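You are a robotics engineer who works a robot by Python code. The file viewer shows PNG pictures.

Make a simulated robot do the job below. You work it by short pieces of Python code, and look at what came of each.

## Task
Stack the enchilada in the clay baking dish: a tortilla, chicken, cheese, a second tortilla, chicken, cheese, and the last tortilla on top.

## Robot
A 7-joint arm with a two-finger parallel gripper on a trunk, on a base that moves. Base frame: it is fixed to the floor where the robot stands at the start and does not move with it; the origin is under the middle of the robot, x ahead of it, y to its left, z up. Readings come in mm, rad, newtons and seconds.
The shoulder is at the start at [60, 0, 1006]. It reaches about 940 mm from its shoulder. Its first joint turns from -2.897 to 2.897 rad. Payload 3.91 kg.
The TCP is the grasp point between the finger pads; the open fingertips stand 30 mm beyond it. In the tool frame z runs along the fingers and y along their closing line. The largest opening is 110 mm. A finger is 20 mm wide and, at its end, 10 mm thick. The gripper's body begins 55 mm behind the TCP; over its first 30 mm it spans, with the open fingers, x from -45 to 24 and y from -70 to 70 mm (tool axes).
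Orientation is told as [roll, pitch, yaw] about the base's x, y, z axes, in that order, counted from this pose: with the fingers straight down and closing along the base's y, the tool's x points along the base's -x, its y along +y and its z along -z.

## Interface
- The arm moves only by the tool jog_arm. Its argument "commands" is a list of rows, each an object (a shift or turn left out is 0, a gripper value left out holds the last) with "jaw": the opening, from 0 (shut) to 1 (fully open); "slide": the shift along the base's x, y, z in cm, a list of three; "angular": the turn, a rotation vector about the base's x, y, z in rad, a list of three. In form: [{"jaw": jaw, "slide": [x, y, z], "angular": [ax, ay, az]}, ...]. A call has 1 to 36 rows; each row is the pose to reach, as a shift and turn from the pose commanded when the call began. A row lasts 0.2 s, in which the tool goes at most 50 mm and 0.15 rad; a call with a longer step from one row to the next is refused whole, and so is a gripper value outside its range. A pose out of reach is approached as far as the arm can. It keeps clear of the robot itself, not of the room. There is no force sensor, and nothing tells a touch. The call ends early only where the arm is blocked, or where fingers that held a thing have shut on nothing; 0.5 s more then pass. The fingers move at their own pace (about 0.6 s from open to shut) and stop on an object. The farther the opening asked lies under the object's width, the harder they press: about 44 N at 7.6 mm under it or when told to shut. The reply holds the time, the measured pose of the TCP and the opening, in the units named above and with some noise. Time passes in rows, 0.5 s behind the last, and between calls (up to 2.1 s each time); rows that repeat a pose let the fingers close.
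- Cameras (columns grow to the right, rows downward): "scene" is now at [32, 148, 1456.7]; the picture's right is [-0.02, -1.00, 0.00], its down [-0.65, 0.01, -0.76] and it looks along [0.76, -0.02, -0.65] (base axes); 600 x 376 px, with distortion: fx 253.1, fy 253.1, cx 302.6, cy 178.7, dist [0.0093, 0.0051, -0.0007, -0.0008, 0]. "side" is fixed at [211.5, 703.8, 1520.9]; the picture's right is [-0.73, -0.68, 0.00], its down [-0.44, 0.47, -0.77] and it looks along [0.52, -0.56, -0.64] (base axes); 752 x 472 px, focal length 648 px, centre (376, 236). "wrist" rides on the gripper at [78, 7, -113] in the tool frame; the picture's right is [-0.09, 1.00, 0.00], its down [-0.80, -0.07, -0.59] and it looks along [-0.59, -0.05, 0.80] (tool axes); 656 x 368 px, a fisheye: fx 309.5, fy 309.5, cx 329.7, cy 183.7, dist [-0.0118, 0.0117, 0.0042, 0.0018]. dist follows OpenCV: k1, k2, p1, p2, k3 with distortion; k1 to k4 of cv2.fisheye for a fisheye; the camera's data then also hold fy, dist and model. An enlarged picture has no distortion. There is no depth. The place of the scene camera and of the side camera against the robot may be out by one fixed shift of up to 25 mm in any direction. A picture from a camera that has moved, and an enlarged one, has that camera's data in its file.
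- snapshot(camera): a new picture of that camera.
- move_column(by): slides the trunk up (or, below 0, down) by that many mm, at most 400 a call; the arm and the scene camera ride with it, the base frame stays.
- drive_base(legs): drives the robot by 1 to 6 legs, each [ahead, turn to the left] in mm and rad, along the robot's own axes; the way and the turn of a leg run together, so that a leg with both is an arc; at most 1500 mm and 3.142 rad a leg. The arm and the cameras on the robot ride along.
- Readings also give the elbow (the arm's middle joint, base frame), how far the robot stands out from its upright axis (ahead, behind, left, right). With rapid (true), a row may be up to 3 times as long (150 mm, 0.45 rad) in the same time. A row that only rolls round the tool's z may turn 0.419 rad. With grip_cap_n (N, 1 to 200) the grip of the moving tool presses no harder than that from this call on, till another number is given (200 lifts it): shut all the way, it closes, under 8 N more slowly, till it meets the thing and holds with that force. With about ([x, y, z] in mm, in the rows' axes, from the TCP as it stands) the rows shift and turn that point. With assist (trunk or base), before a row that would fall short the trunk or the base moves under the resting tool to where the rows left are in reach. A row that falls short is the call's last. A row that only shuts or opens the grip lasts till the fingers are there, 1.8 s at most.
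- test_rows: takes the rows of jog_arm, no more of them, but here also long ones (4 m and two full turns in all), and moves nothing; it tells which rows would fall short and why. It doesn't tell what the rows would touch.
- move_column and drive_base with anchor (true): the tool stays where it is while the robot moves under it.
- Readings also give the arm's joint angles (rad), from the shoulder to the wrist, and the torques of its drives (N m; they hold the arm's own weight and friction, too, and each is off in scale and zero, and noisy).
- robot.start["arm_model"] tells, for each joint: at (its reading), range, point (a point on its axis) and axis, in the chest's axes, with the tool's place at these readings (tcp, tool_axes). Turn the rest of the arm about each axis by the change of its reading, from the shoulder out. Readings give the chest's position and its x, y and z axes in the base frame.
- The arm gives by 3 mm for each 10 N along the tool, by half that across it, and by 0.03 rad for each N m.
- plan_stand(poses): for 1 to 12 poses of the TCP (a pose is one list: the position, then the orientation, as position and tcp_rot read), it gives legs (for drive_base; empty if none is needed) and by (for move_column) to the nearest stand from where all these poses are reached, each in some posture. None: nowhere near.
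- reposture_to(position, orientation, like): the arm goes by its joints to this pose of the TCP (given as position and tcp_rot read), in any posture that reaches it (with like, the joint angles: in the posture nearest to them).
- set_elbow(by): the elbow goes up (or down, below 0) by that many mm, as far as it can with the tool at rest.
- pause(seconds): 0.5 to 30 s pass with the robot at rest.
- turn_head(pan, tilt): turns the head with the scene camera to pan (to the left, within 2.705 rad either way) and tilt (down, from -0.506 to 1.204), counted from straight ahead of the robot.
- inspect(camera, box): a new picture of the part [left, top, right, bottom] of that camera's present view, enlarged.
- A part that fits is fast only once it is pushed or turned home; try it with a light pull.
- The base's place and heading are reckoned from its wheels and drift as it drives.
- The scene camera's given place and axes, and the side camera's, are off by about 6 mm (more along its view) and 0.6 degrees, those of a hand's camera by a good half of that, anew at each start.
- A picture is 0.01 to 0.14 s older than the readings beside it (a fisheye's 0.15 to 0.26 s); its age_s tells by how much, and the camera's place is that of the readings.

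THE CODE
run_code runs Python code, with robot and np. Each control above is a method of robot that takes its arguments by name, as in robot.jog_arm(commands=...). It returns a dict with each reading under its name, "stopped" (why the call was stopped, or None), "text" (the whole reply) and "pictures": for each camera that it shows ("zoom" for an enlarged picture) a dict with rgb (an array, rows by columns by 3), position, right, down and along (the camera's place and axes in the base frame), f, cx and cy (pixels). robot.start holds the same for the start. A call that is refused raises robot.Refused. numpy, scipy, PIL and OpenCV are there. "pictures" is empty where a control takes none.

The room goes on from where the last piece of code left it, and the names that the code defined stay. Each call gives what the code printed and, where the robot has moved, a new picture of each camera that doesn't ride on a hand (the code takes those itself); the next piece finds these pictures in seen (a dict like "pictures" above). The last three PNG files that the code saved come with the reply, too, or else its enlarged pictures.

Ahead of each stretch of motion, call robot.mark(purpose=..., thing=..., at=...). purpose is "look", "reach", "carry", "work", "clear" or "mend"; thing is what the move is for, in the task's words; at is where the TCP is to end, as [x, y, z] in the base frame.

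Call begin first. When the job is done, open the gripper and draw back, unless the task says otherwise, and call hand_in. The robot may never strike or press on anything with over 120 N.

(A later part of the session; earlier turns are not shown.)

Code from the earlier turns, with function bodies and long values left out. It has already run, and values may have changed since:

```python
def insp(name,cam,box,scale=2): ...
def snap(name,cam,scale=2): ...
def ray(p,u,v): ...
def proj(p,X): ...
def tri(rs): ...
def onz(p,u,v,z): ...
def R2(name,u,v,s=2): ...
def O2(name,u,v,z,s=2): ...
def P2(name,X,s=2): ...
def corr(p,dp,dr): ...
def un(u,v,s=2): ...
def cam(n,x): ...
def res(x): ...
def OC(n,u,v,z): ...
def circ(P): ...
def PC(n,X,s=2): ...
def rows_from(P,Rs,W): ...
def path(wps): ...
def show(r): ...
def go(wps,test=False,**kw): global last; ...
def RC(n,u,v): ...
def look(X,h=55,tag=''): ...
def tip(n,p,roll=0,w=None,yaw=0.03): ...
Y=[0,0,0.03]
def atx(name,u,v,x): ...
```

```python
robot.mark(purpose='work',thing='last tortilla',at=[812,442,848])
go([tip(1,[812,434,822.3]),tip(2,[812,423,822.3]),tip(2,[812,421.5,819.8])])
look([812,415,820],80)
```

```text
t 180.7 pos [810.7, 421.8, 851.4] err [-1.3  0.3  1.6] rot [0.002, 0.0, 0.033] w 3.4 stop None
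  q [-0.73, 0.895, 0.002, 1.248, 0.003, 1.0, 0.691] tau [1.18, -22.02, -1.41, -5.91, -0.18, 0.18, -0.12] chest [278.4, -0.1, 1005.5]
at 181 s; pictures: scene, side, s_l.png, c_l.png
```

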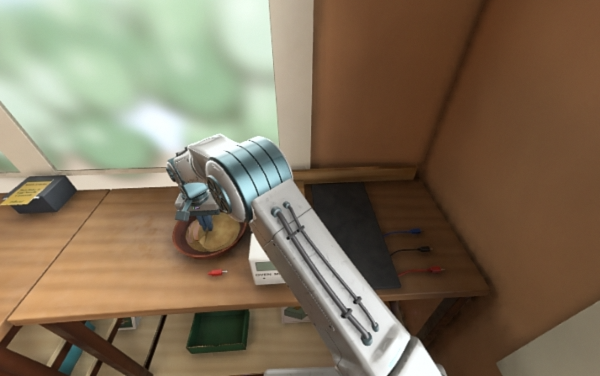

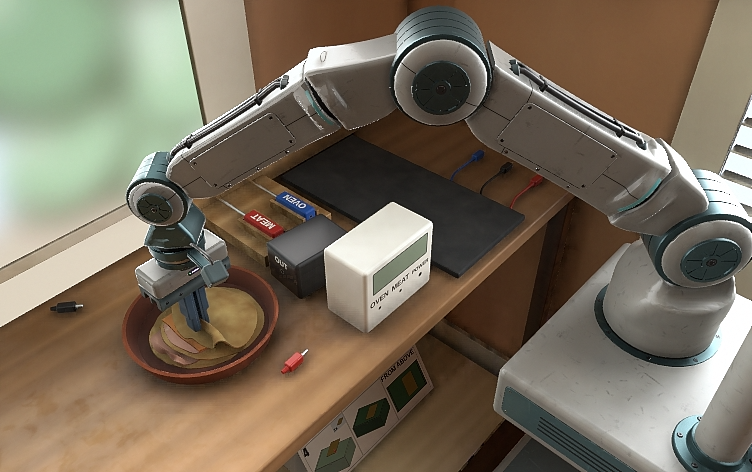

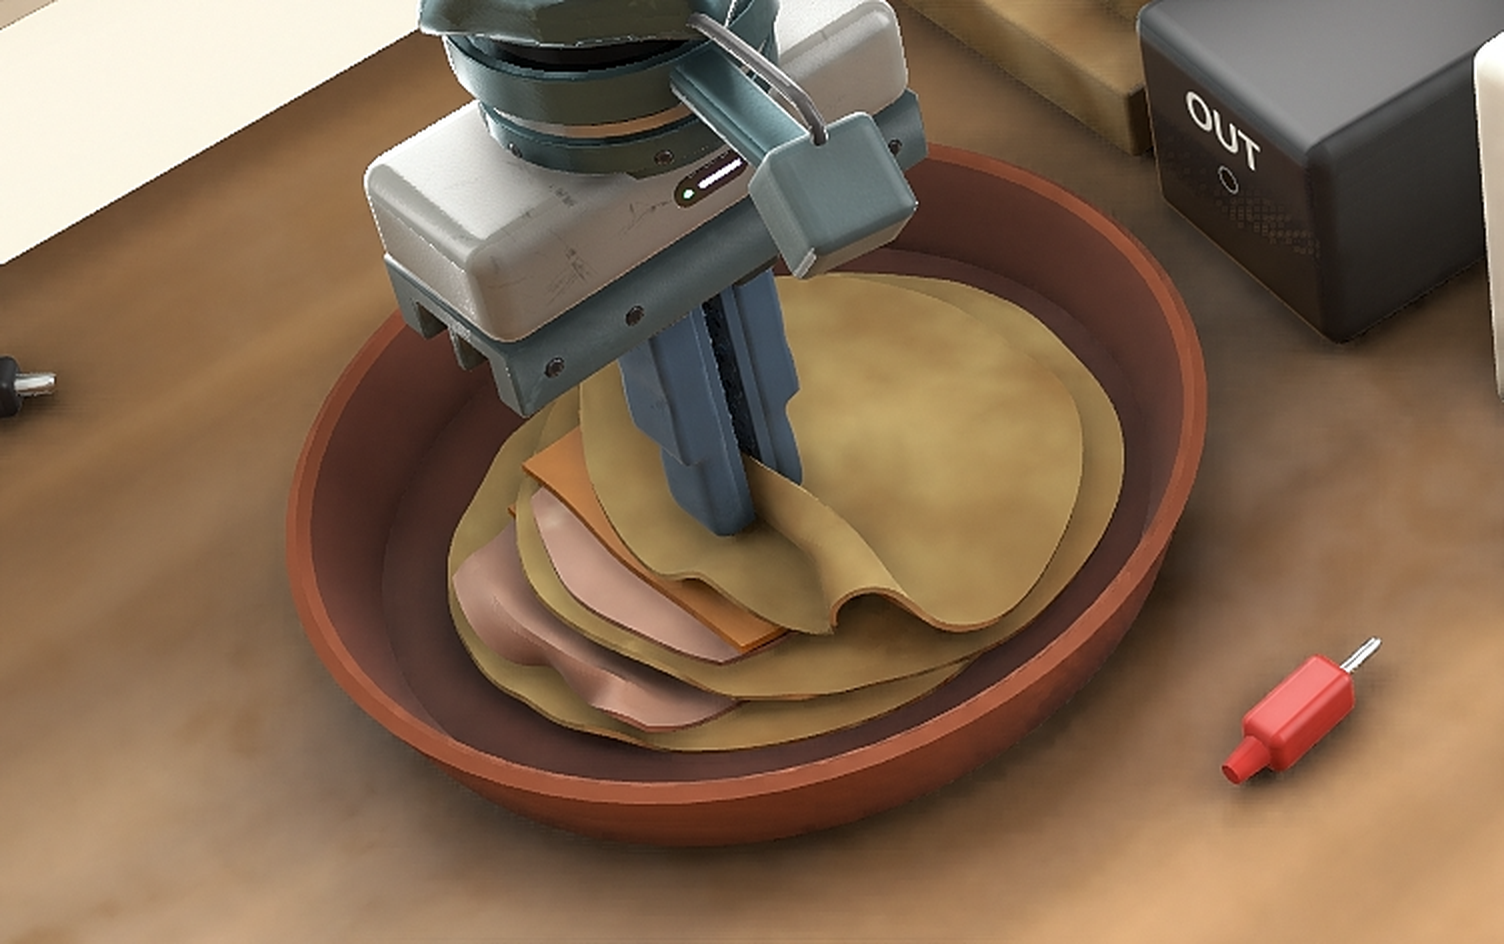

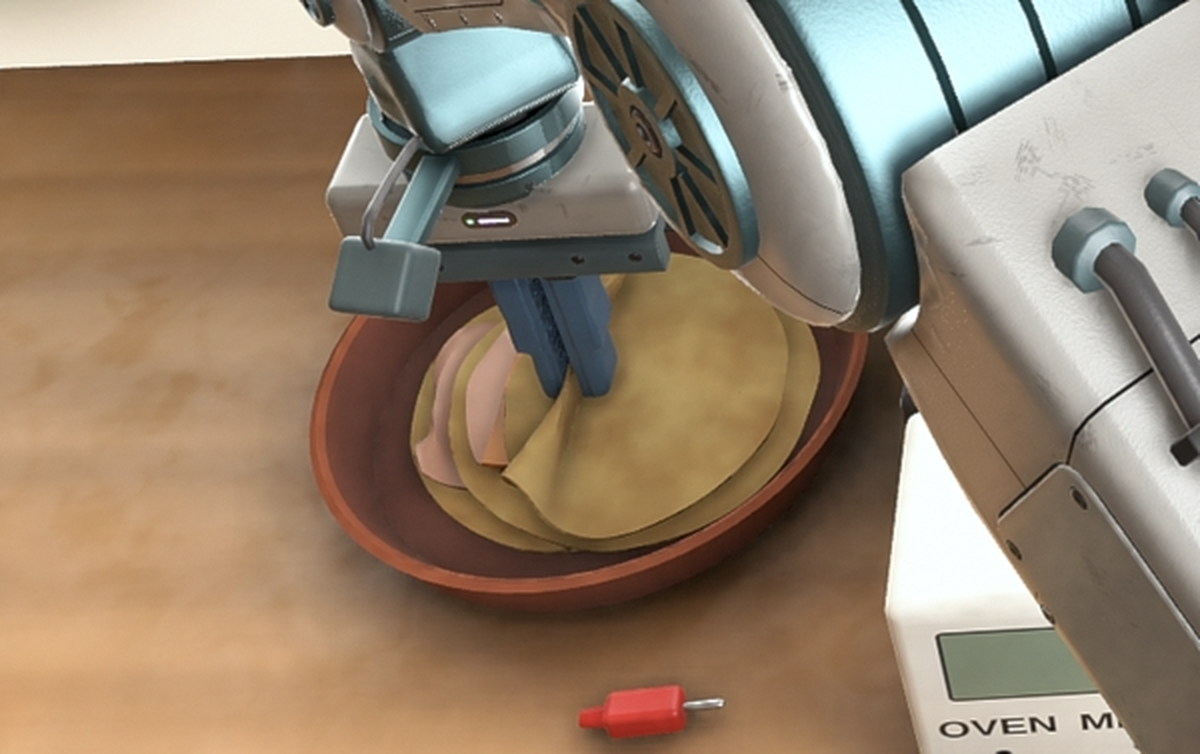

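```python
go([tip(2,[812,424.5,819.8],0.005,w=13),tip(2,[812,430,819.6],0.0,w=26),tip(2,[812,436.5,819.0],-0.025,w=40),tip(2,[812,442.5,818.2],-0.045,w=53)],grip_cap_n=200)
look([812,415,820],80)
```

```text
t 182.7 pos [813.7, 441.4, 848.1] err [ 1.7 -2.4 -0.1] rot [-0.046, 0.003, 0.028] w 53.5 stop None
  q [-0.775, 0.956, -0.021, 1.126, -0.017, 1.091, 0.738] tau [-0.86, -21.47, -0.35, -6.7, 0.26, -0.13, -0.04] chest [278.3, -0.4, 1005.4]
at 183 s; pictures: scene, side, s_l.png, c_l.png
```

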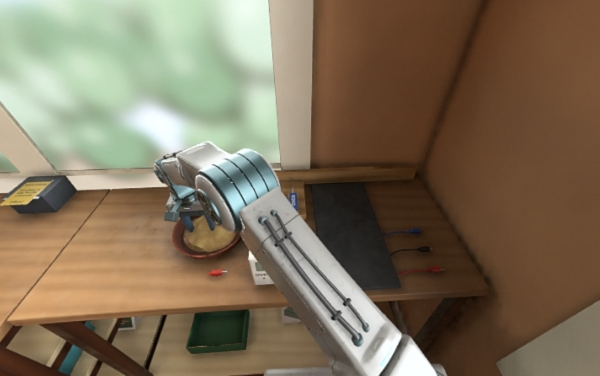

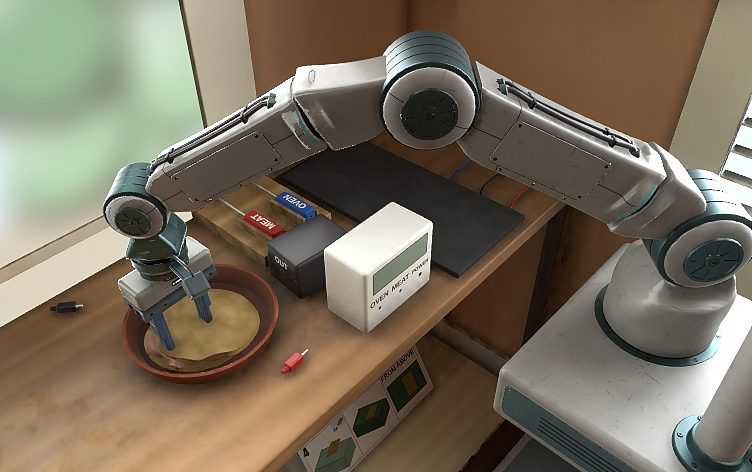

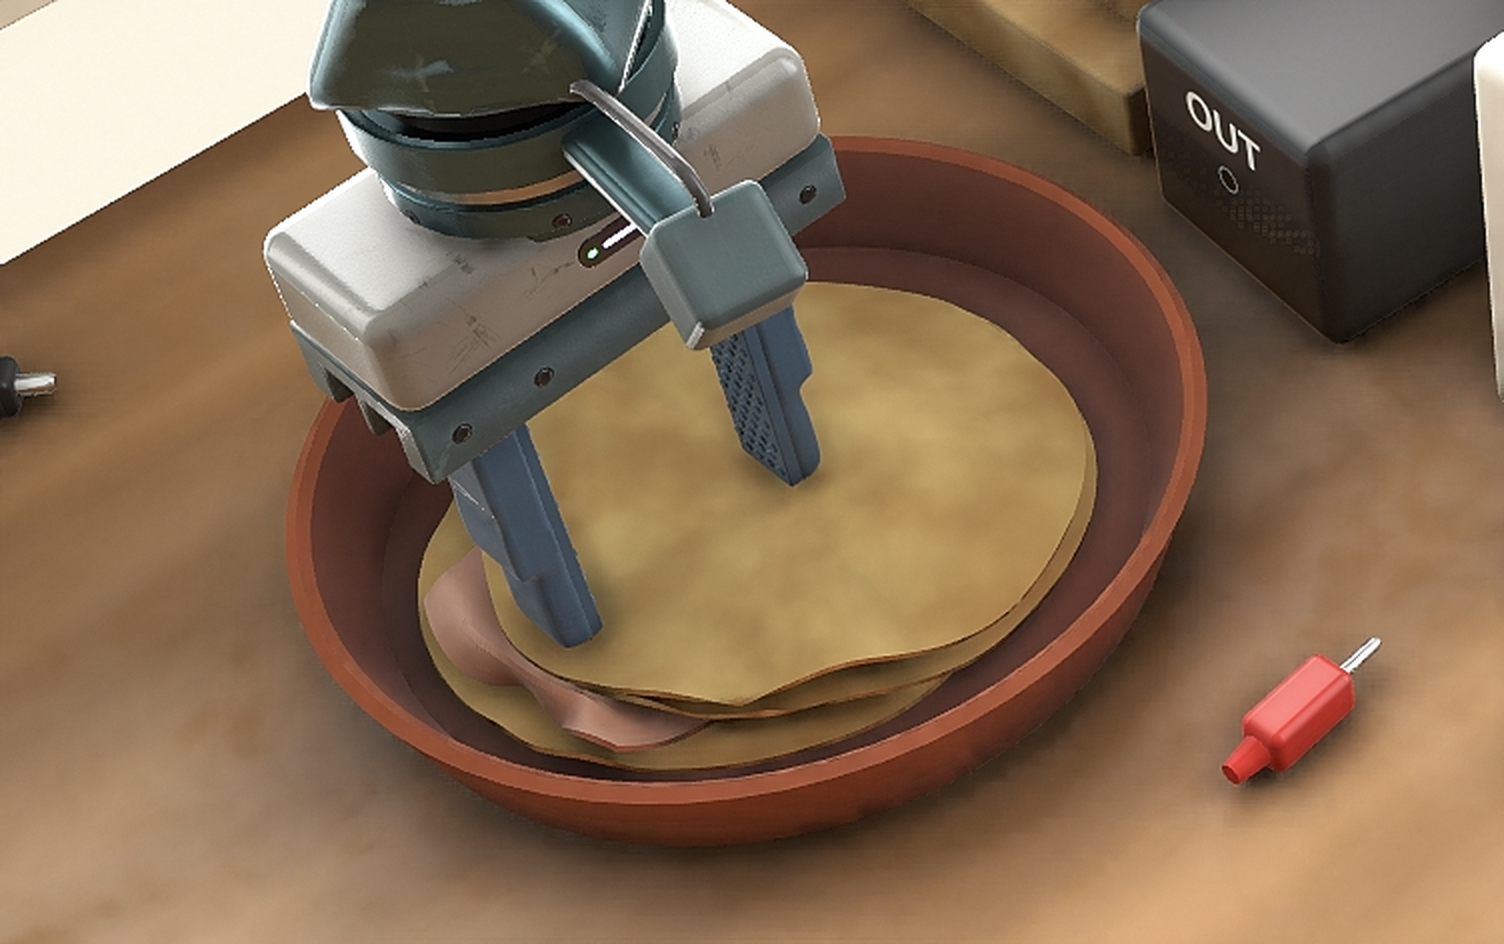

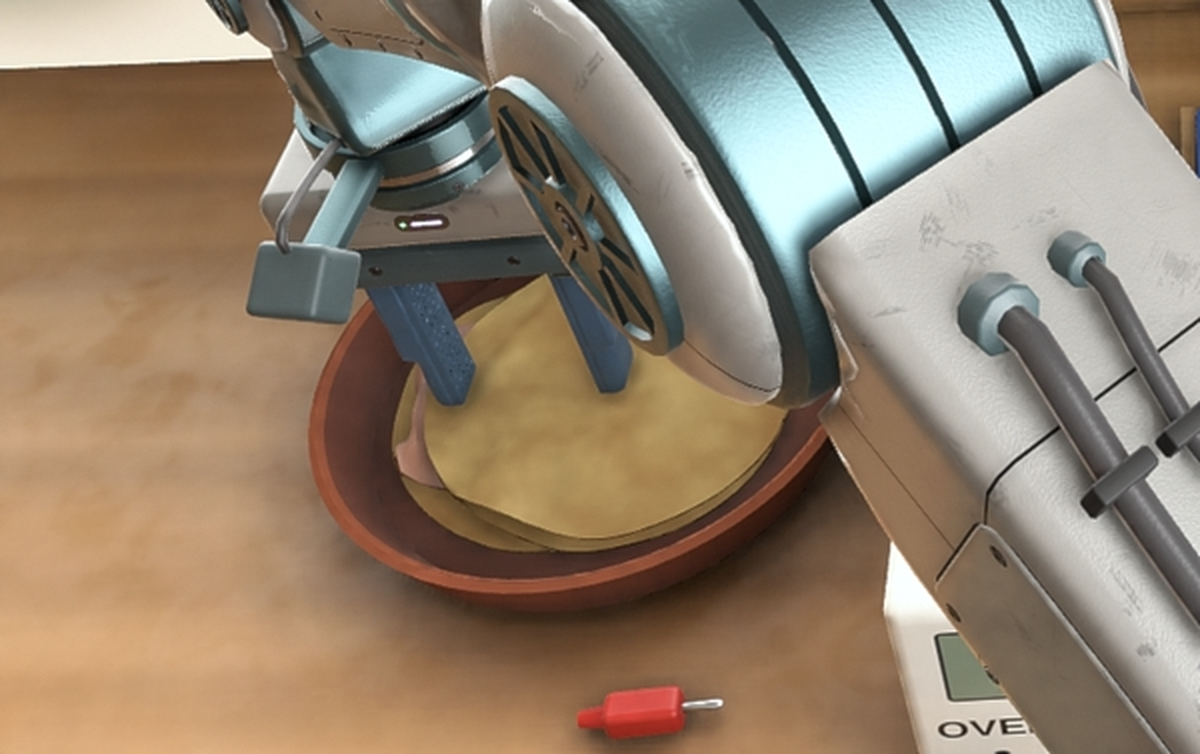

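```python
def circ(P,r=None):
    P=np.array(P)[:,:2]
    from scipy.optimize import least_squares
    if r is None:
        s=least_squares(lambda v:np.linalg.norm(P-v[:2],axis=1)-v[2],[811,413,70]).x
    else:
        s=least_squares(lambda v:np.linalg.norm(P-v[:2],axis=1)-r,[811,413]).x
    return np.round(s,1)
T1=[OC('s_l',u,v,810) for u,v in [(432,535),(418,580),(422,630),(450,690),(530,750),(640,769),(760,760),(870,727),(940,682)]]
print('T1',circ(T1,72))
T2=[OC('s_l',u,v,812) for u,v in [(700,717),(790,712),(880,695),(960,668),(1040,595),(1085,535),(1097,480)]]
print('T2',circ(T2,72))
T3=[OC('s_l',u,v,818) for u,v in [(485,570),(500,635),(570,682),(660,695),(745,703),(950,642),(1030,585),(1085,470),(1060,385),(980,317),(860,284)]]
print('T3',circ(T3,72),circ(T3))
print('Ck1',np.round([OC('s_l',u,v,812) for u,v in [(478,548),(450,572),(425,600),(435,645),(480,682),(520,686),(562,728),(615,750),(670,738),(710,720)]],1))
rim=[OC('s_l',u,v,831) for u,v in [(295,520),(330,660),(450,762),(640,793),(850,755),(1050,640),(1170,510),(1197,400),(1130,245),(1000,170),(870,145)]]
print('dish',circ(rim))
```

```text
T1 [809.9 425.4]
T2 [808.9 405. ]
T3 [809.3 410.7] [807.3 410.8  69.6]
Ck1 [[848.6 470.  812. ]
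 [846.8 478.7 812. ]
 [843.5 487.4 812. ]
 [829.8 493.2 812. ]
 [812.6 492.2 812. ]
 [804.9 486.5 812. ]
 [787.4 486.8 812. ]
 [773.2 482.2 812. ]
 [767.  471.7 812. ]
 [764.7 462.5 812. ]]
dish [813.8 413.3 104.7]
at 183 s; pictures: none, as the robot has not moved
```

```python
robot.mark(purpose='work',thing='enchilada stack',at=[813,431,848])
go([tip(1,[812,441,817.8],-0.045,w=53),tip(3,[813,429.5,817.8],-0.045,w=53)],grip_cap_n=200)
look([812,415,820],80)
```

```text
t 183.8 pos [813.7, 431.5, 849.4] err [0.7 0.7 1.6] rot [-0.043, 0.001, 0.031] w 53.5 stop None
  q [-0.761, 0.935, -0.019, 1.171, -0.016, 1.065, 0.723] tau [1.58, -21.15, -1.77, -5.75, -0.32, 0.25, -0.12] chest [278.2, -0.2, 1005.4]
at 184 s; pictures: scene, side, s_l.png, c_l.png
```

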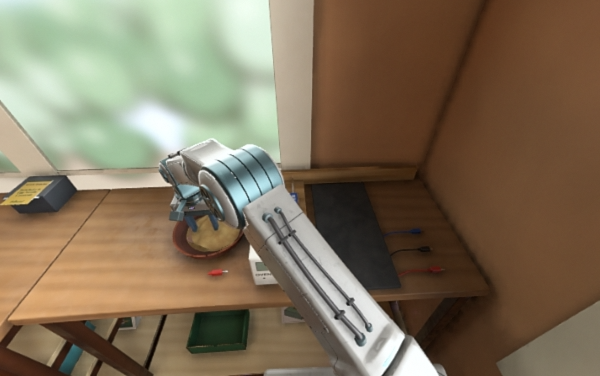

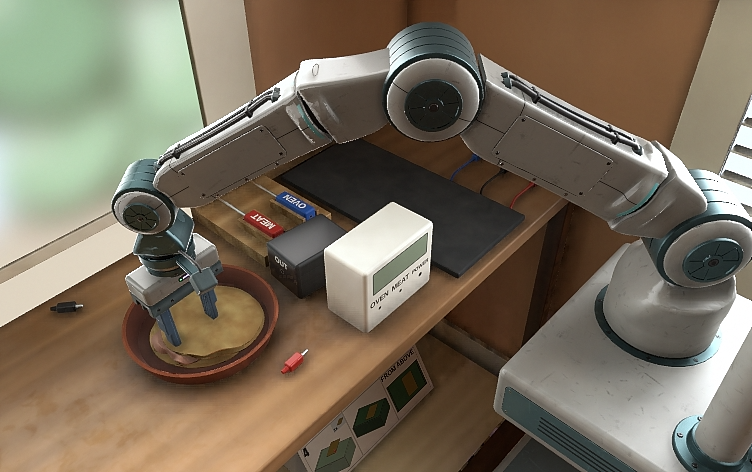

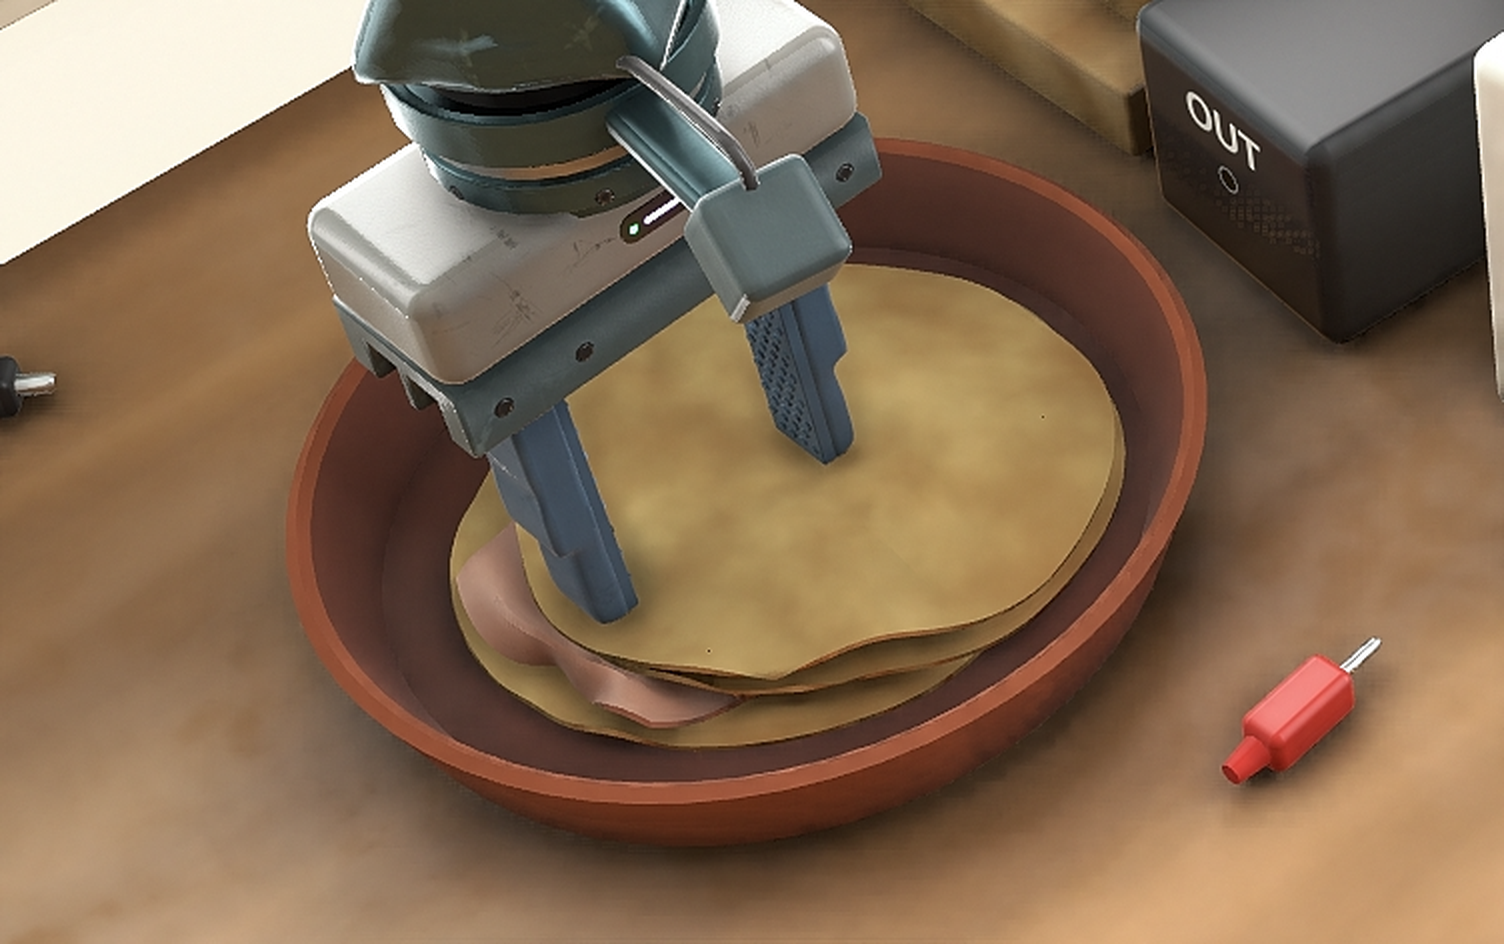

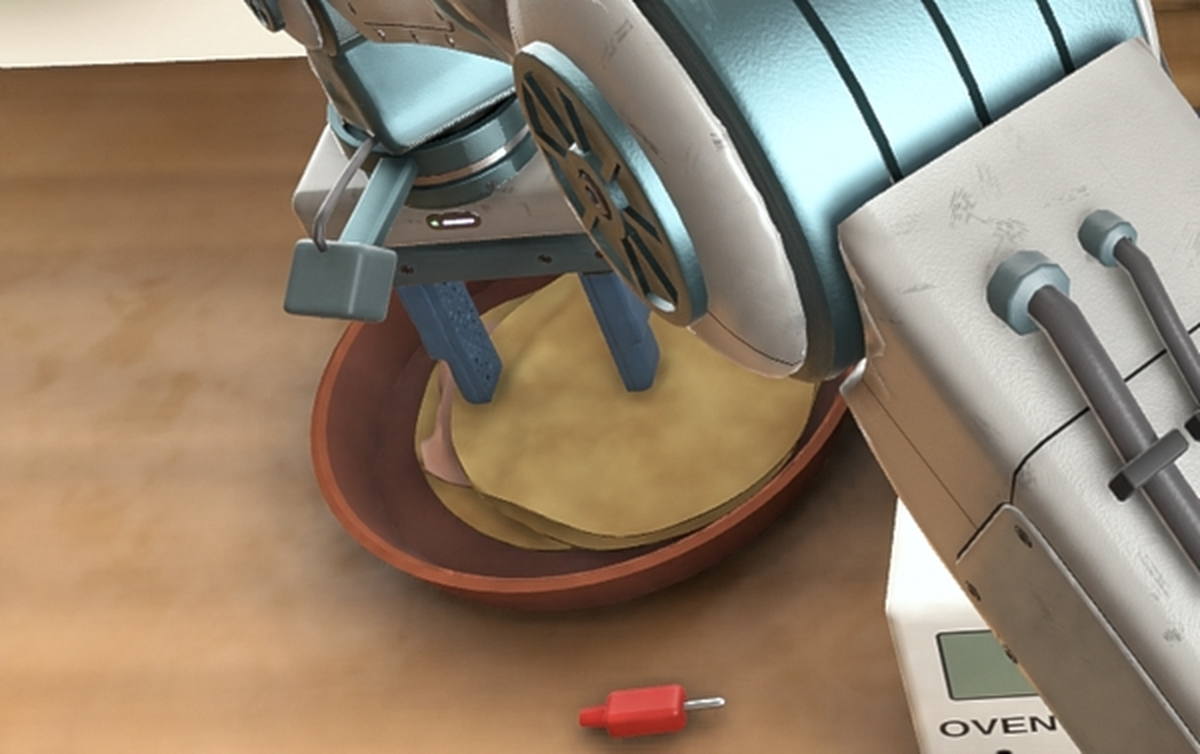

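```python
robot.mark(purpose='clear',thing='last tortilla',at=[812,430,895])
go([tip(1,[813,430,824],-0.04,w=53),tip(3,[812,430,865],0,w=53)],grip_cap_n=200)
look([812,415,820],80)
insp('s_d','side',[140,275,280,378])
```

```text
t 185.1 pos [813.3, 429.6, 894.2] err [ 1.3 -0.4 -0.8] rot [-0.005, 0.001, 0.029] w 53.4 stop None
  q [-0.744, 0.859, -0.003, 1.183, 0.0, 1.105, 0.707] tau [0.34, -23.05, -0.96, -8.21, 0.01, 0.07, -0.06] chest [278.6, 0.0, 1005.4]
at 185 s; pictures: scene, side, s_l.png, c_l.png, s_d.png
```

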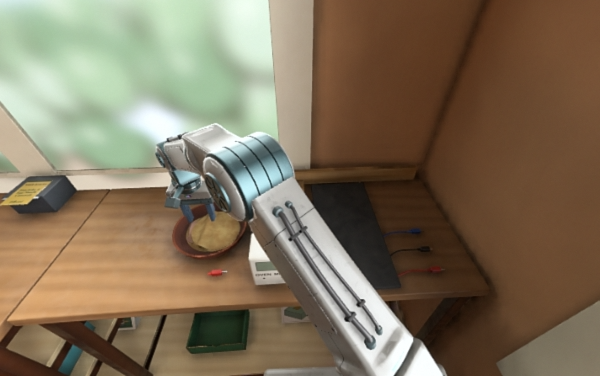

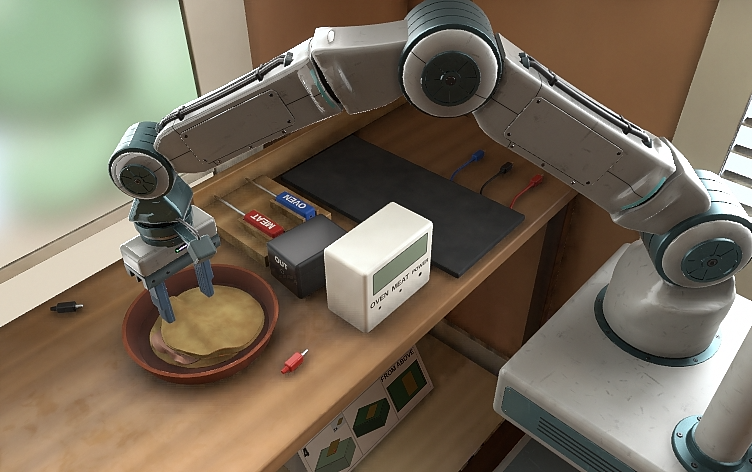

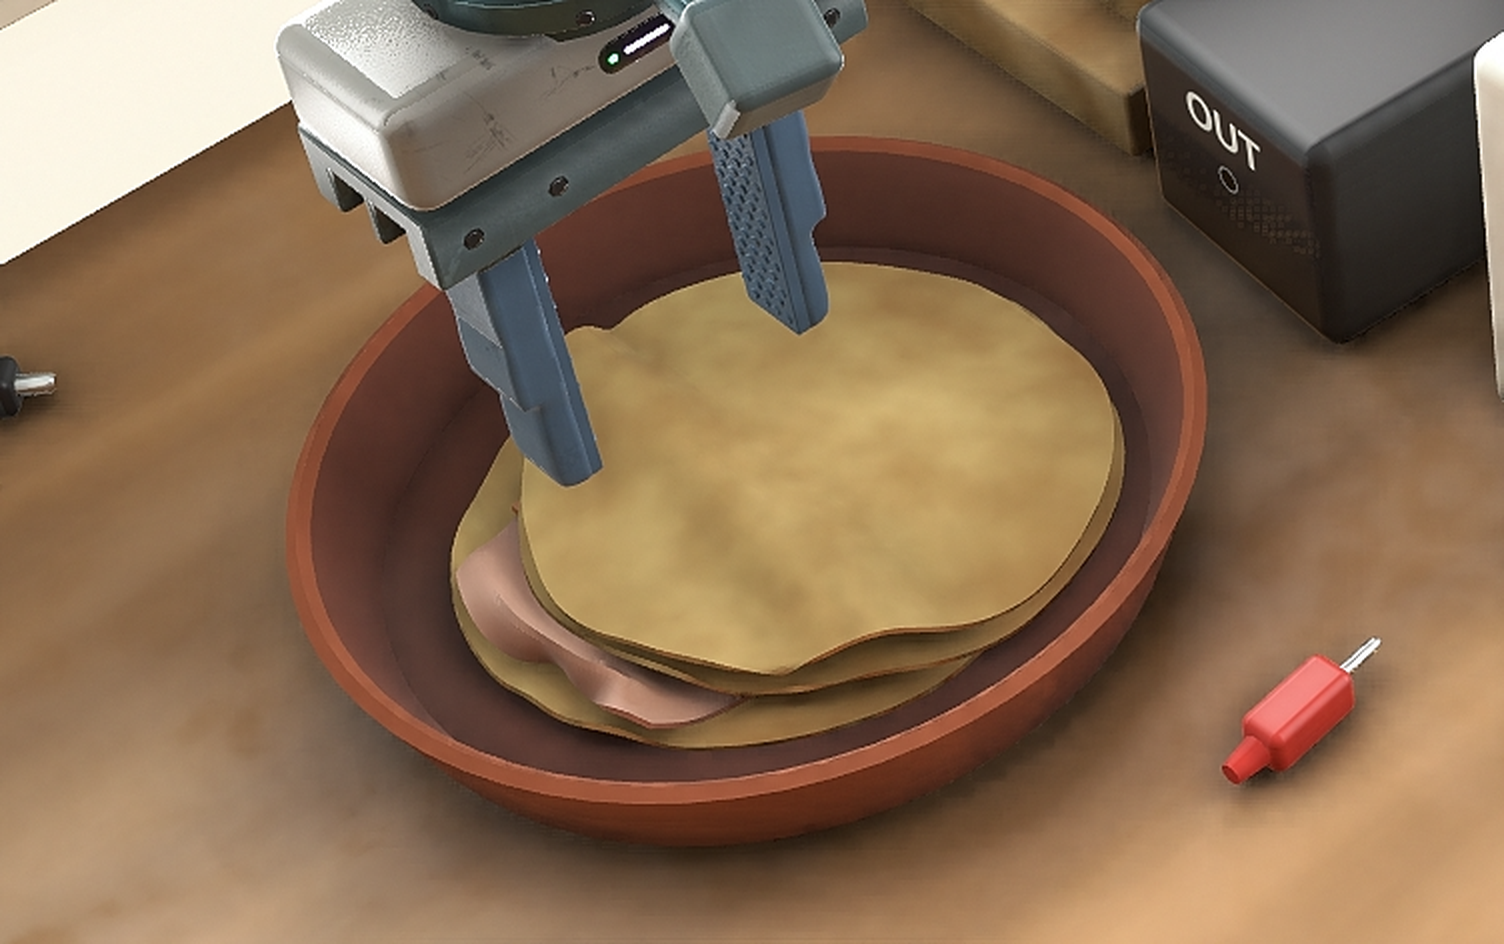

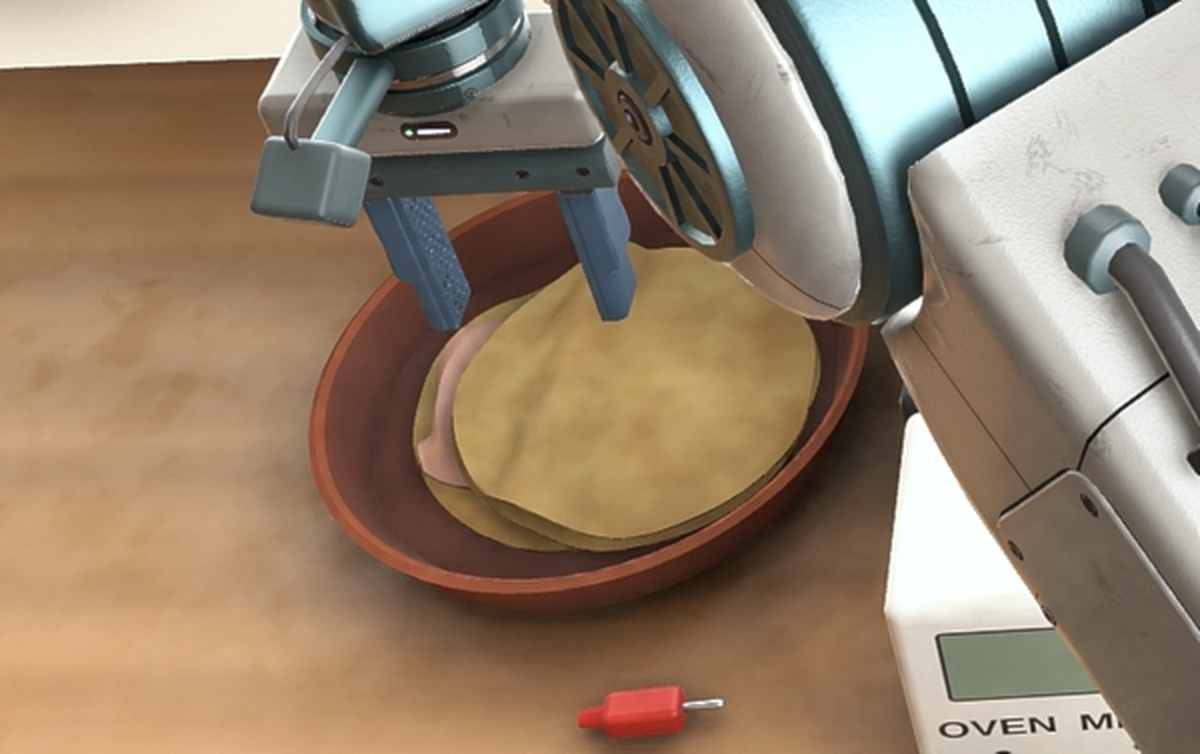

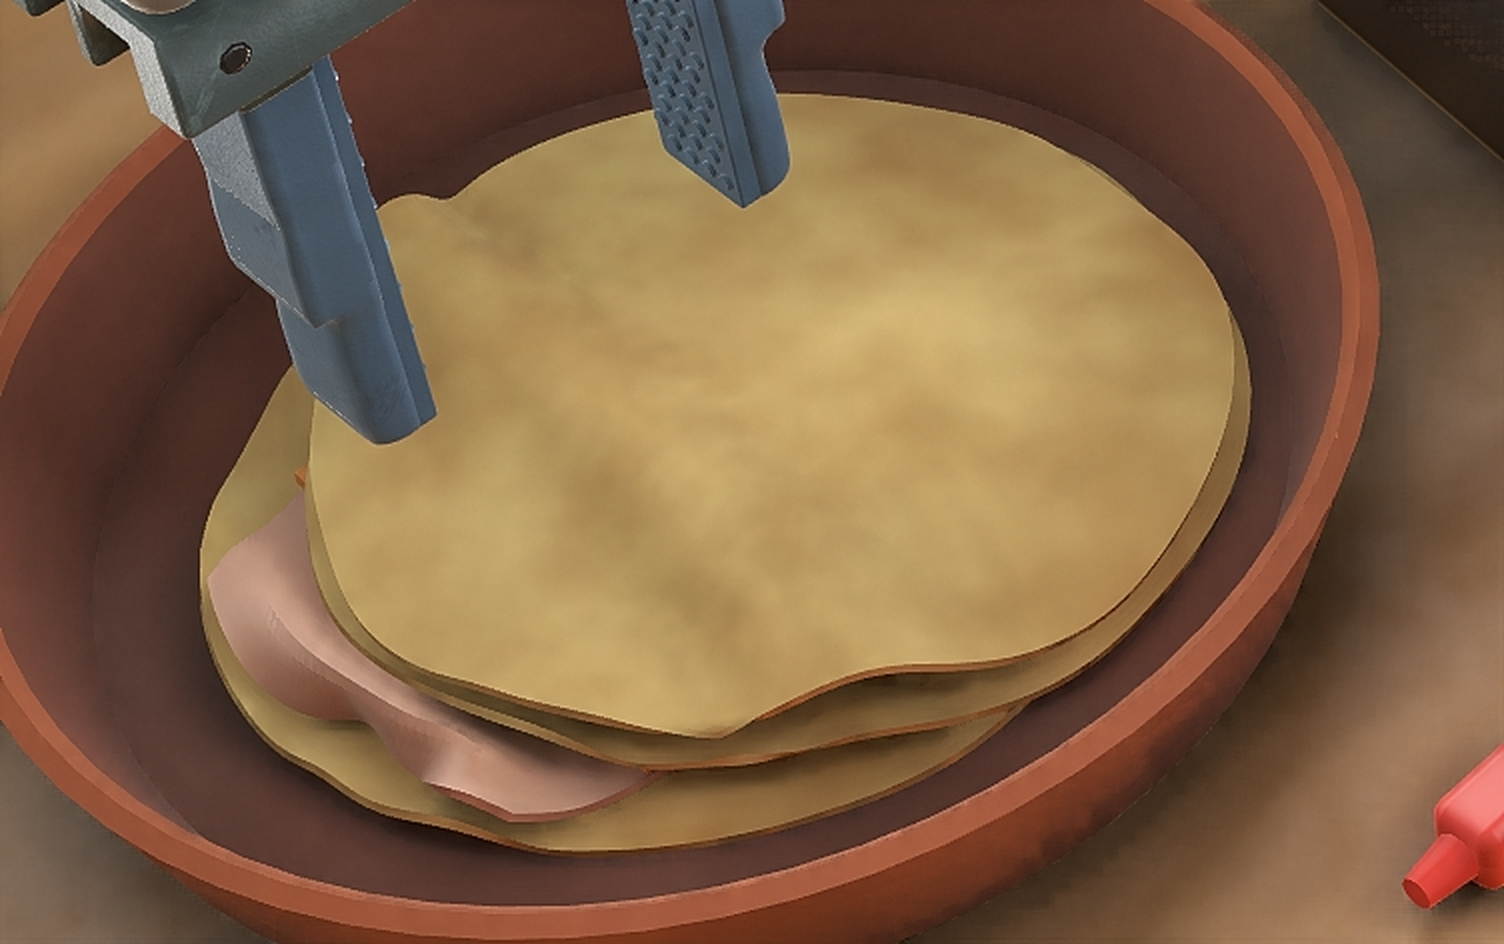

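```python
robot.mark(purpose='clear',thing='clay baking dish',at=[710,330,1060])
go([(2,[800,420,950],Y,70),(5,[710,330,1060],Y,110)],grip_cap_n=200)
look([812,415,820],80)
from PIL import Image
a=robot.start['pictures']['side']['rgb'];b=robot.snapshot(camera='side')['pictures']['side']['rgb']
im=Image.fromarray(np.vstack([a[120:420,20:620],b[120:420,20:620]]).astype('uint8')).resize((1200,1200),Image.LANCZOS);im.save('cmp.png')
```

```text
t 186.9 pos [710.4, 329.0, 1059.8] err [ 0.4 -1.  -0.2] rot [0.001, -0.002, 0.029] w 107.3 stop None
  q [-0.73, 0.321, 0.0, 1.611, 0.0, 1.208, 0.695] tau [-0.16, -14.9, -0.78, -8.31, 0.01, 0.09, -0.03] chest [278.7, -0.1, 1005.4]
at 187 s; pictures: scene, side, s_l.png, c_l.png, cmp.png
```

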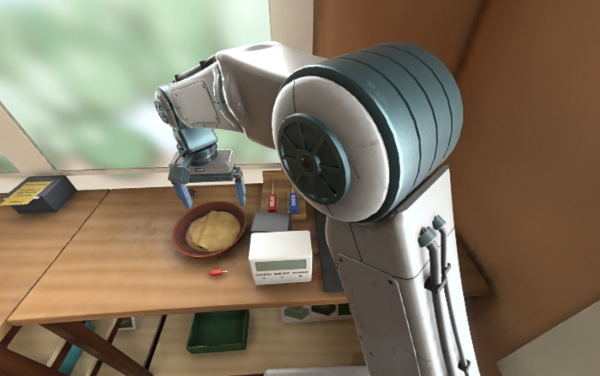

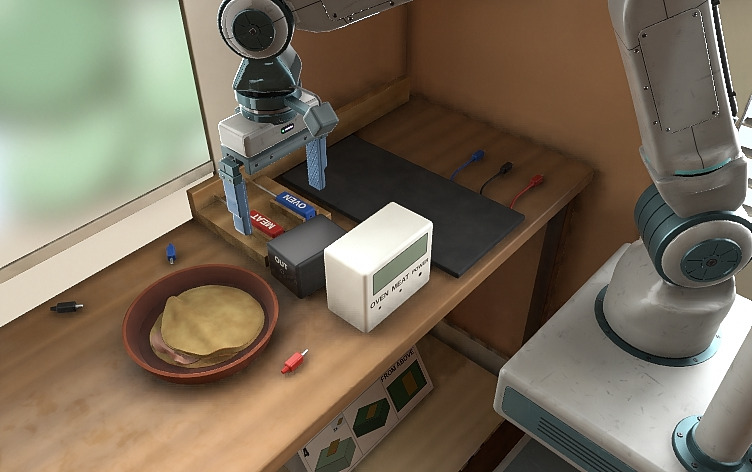

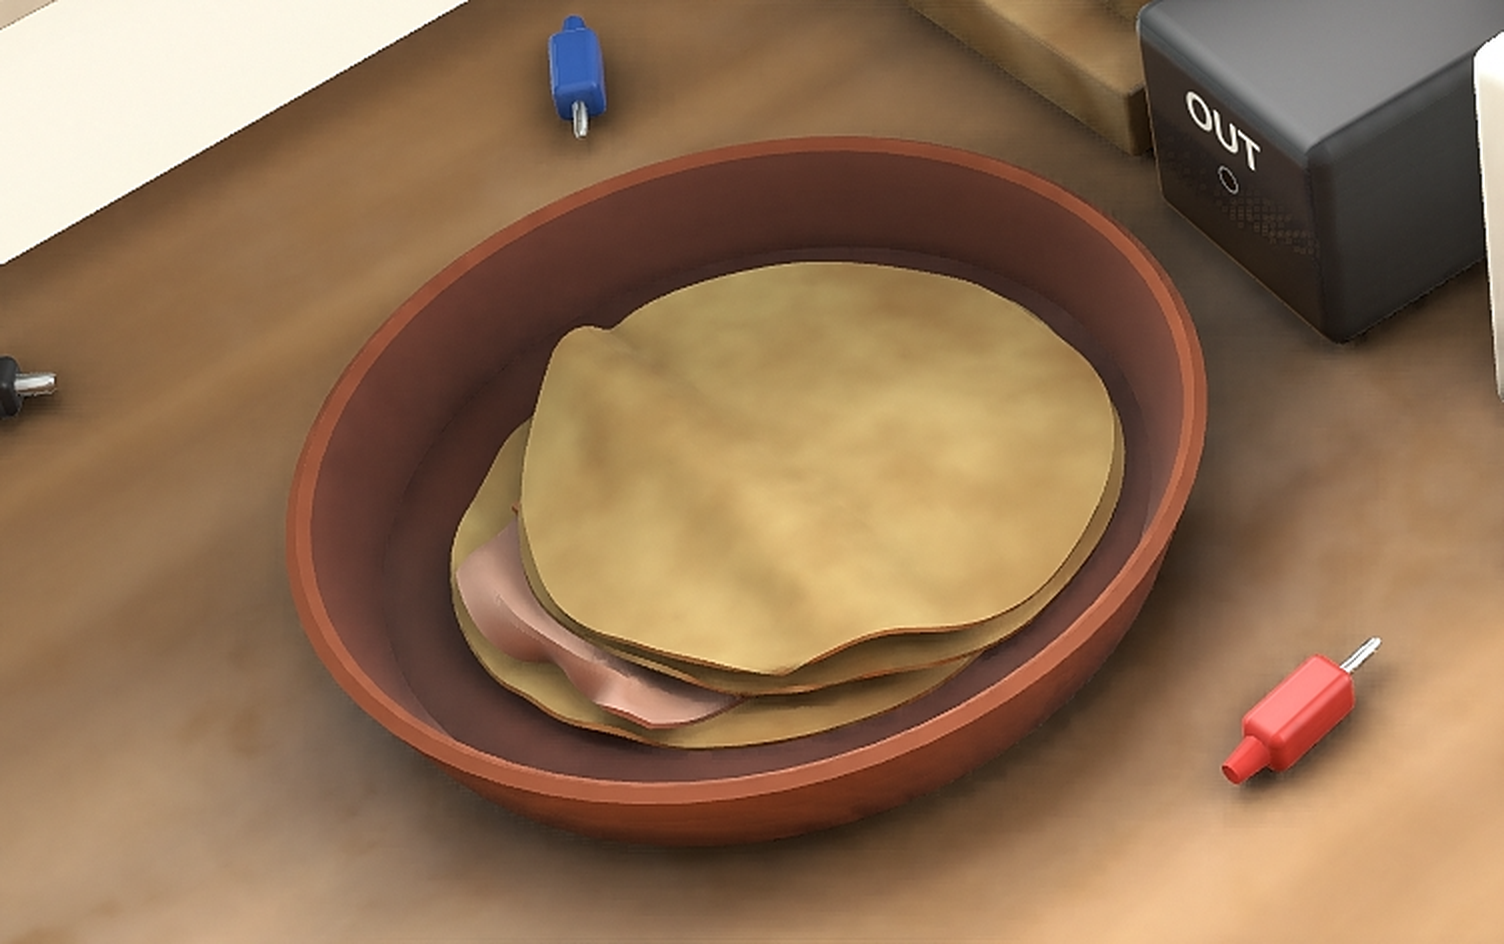

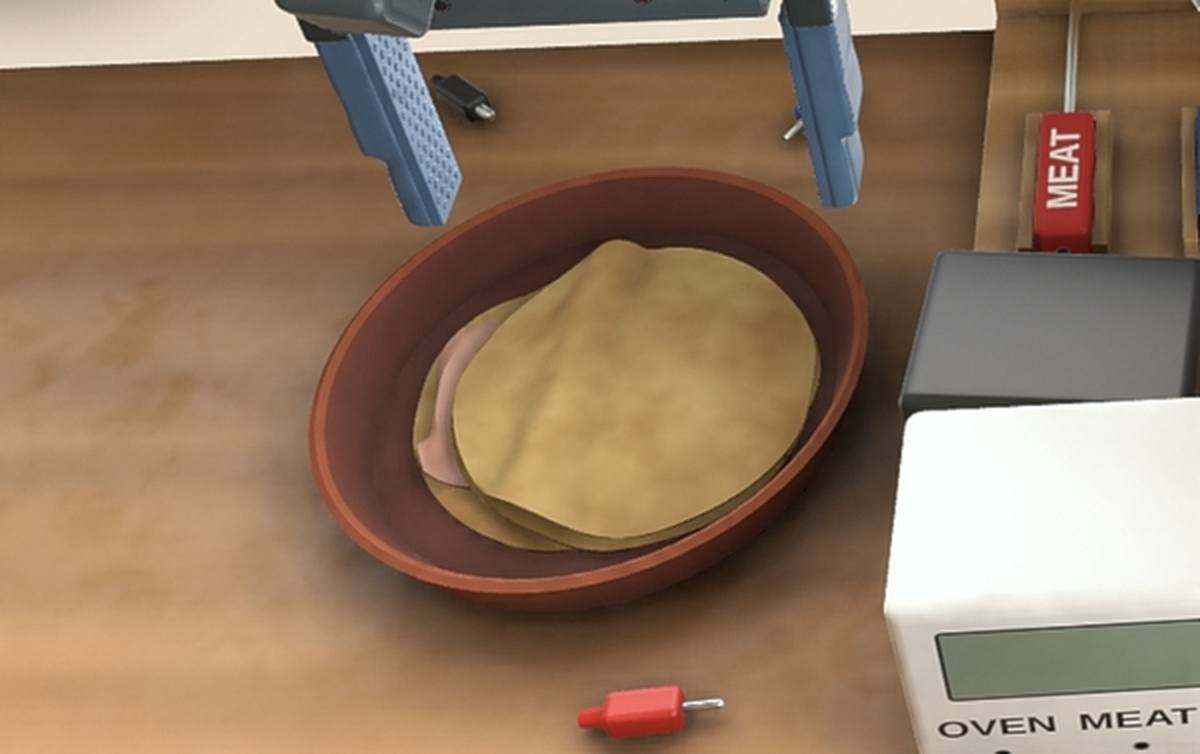

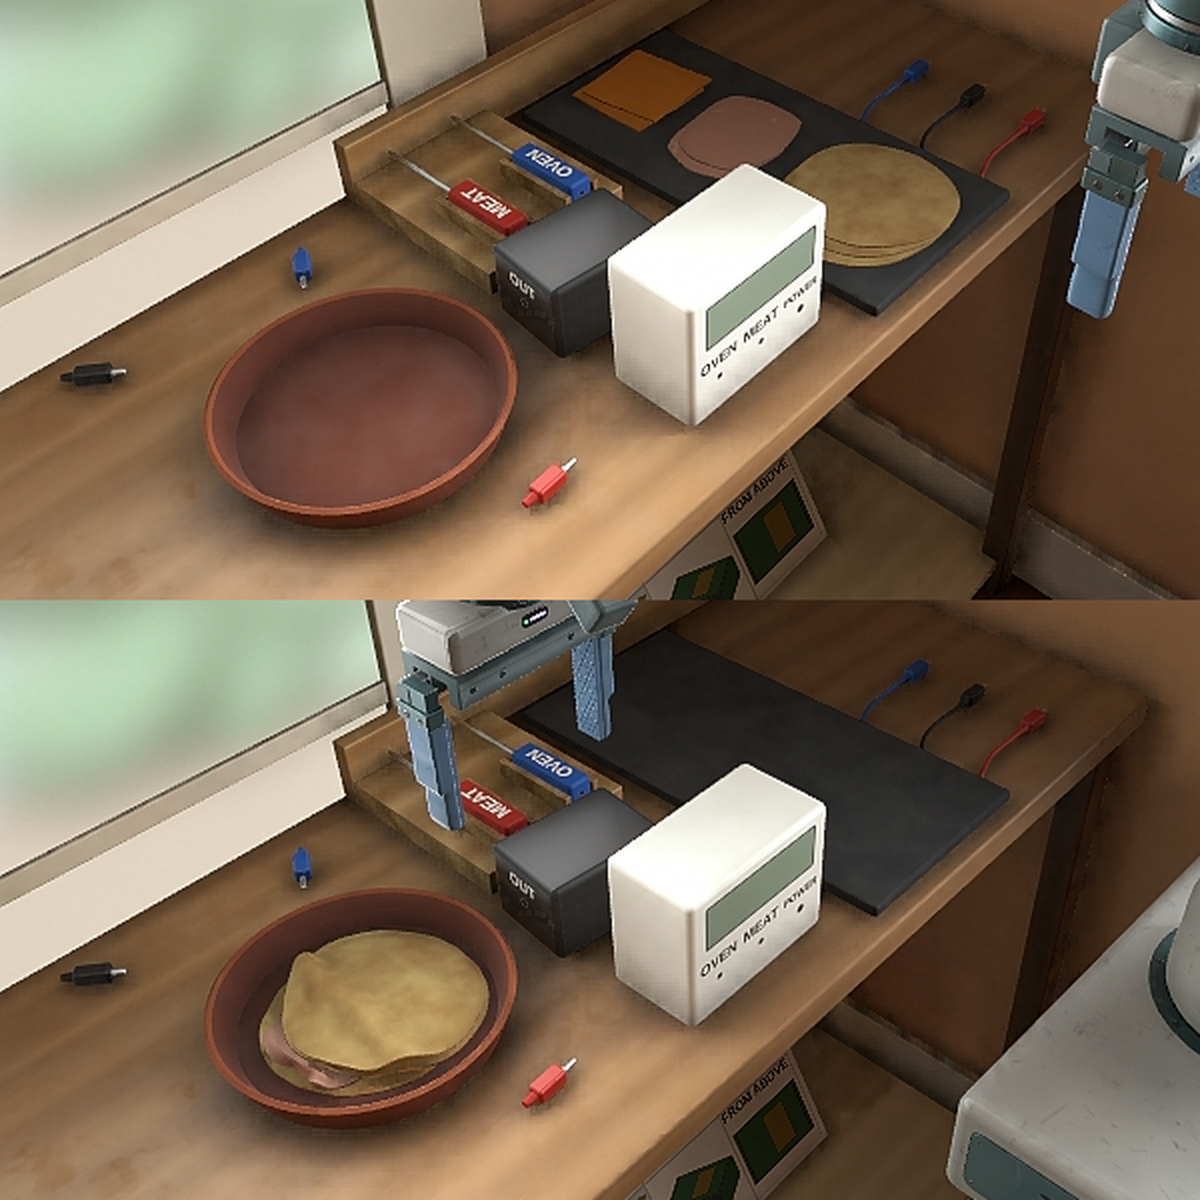

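```python
def tri2(rs):
    A=np.zeros((3,3));b=np.zeros(3)
    for o,d in rs:
        d=np.array(d)/np.linalg.norm(d);M=np.eye(3)-np.outer(d,d);A+=M;b+=M@np.array(o)
    return np.linalg.solve(A,b)
print('wave',np.round(tri2([RC('s_l',575,328),RC('c_l',615,240)]),1))
T3=[OC('c_l',u,v,818) for u,v in [(453,420),(470,370),(520,310),(680,247),(760,275),(810,335),(805,410),(760,475),(680,522),(610,538),(540,515),(475,482)]]
print('T3',circ(T3))
T1=[OC('c_l',u,v,810) for u,v in [(520,297),(470,320),(435,360),(414,430),(425,480),(470,528),(540,551)]]
print('T1',circ(T1,72))
```

```text
wave [875.2 421.3 832.5]
T3 [810.5 399.   71.1]
T1 [812.7 418.5]
at 187 s; pictures: none, as the robot has not moved
```

Request:
hand_in()

```text
Handed in.
```

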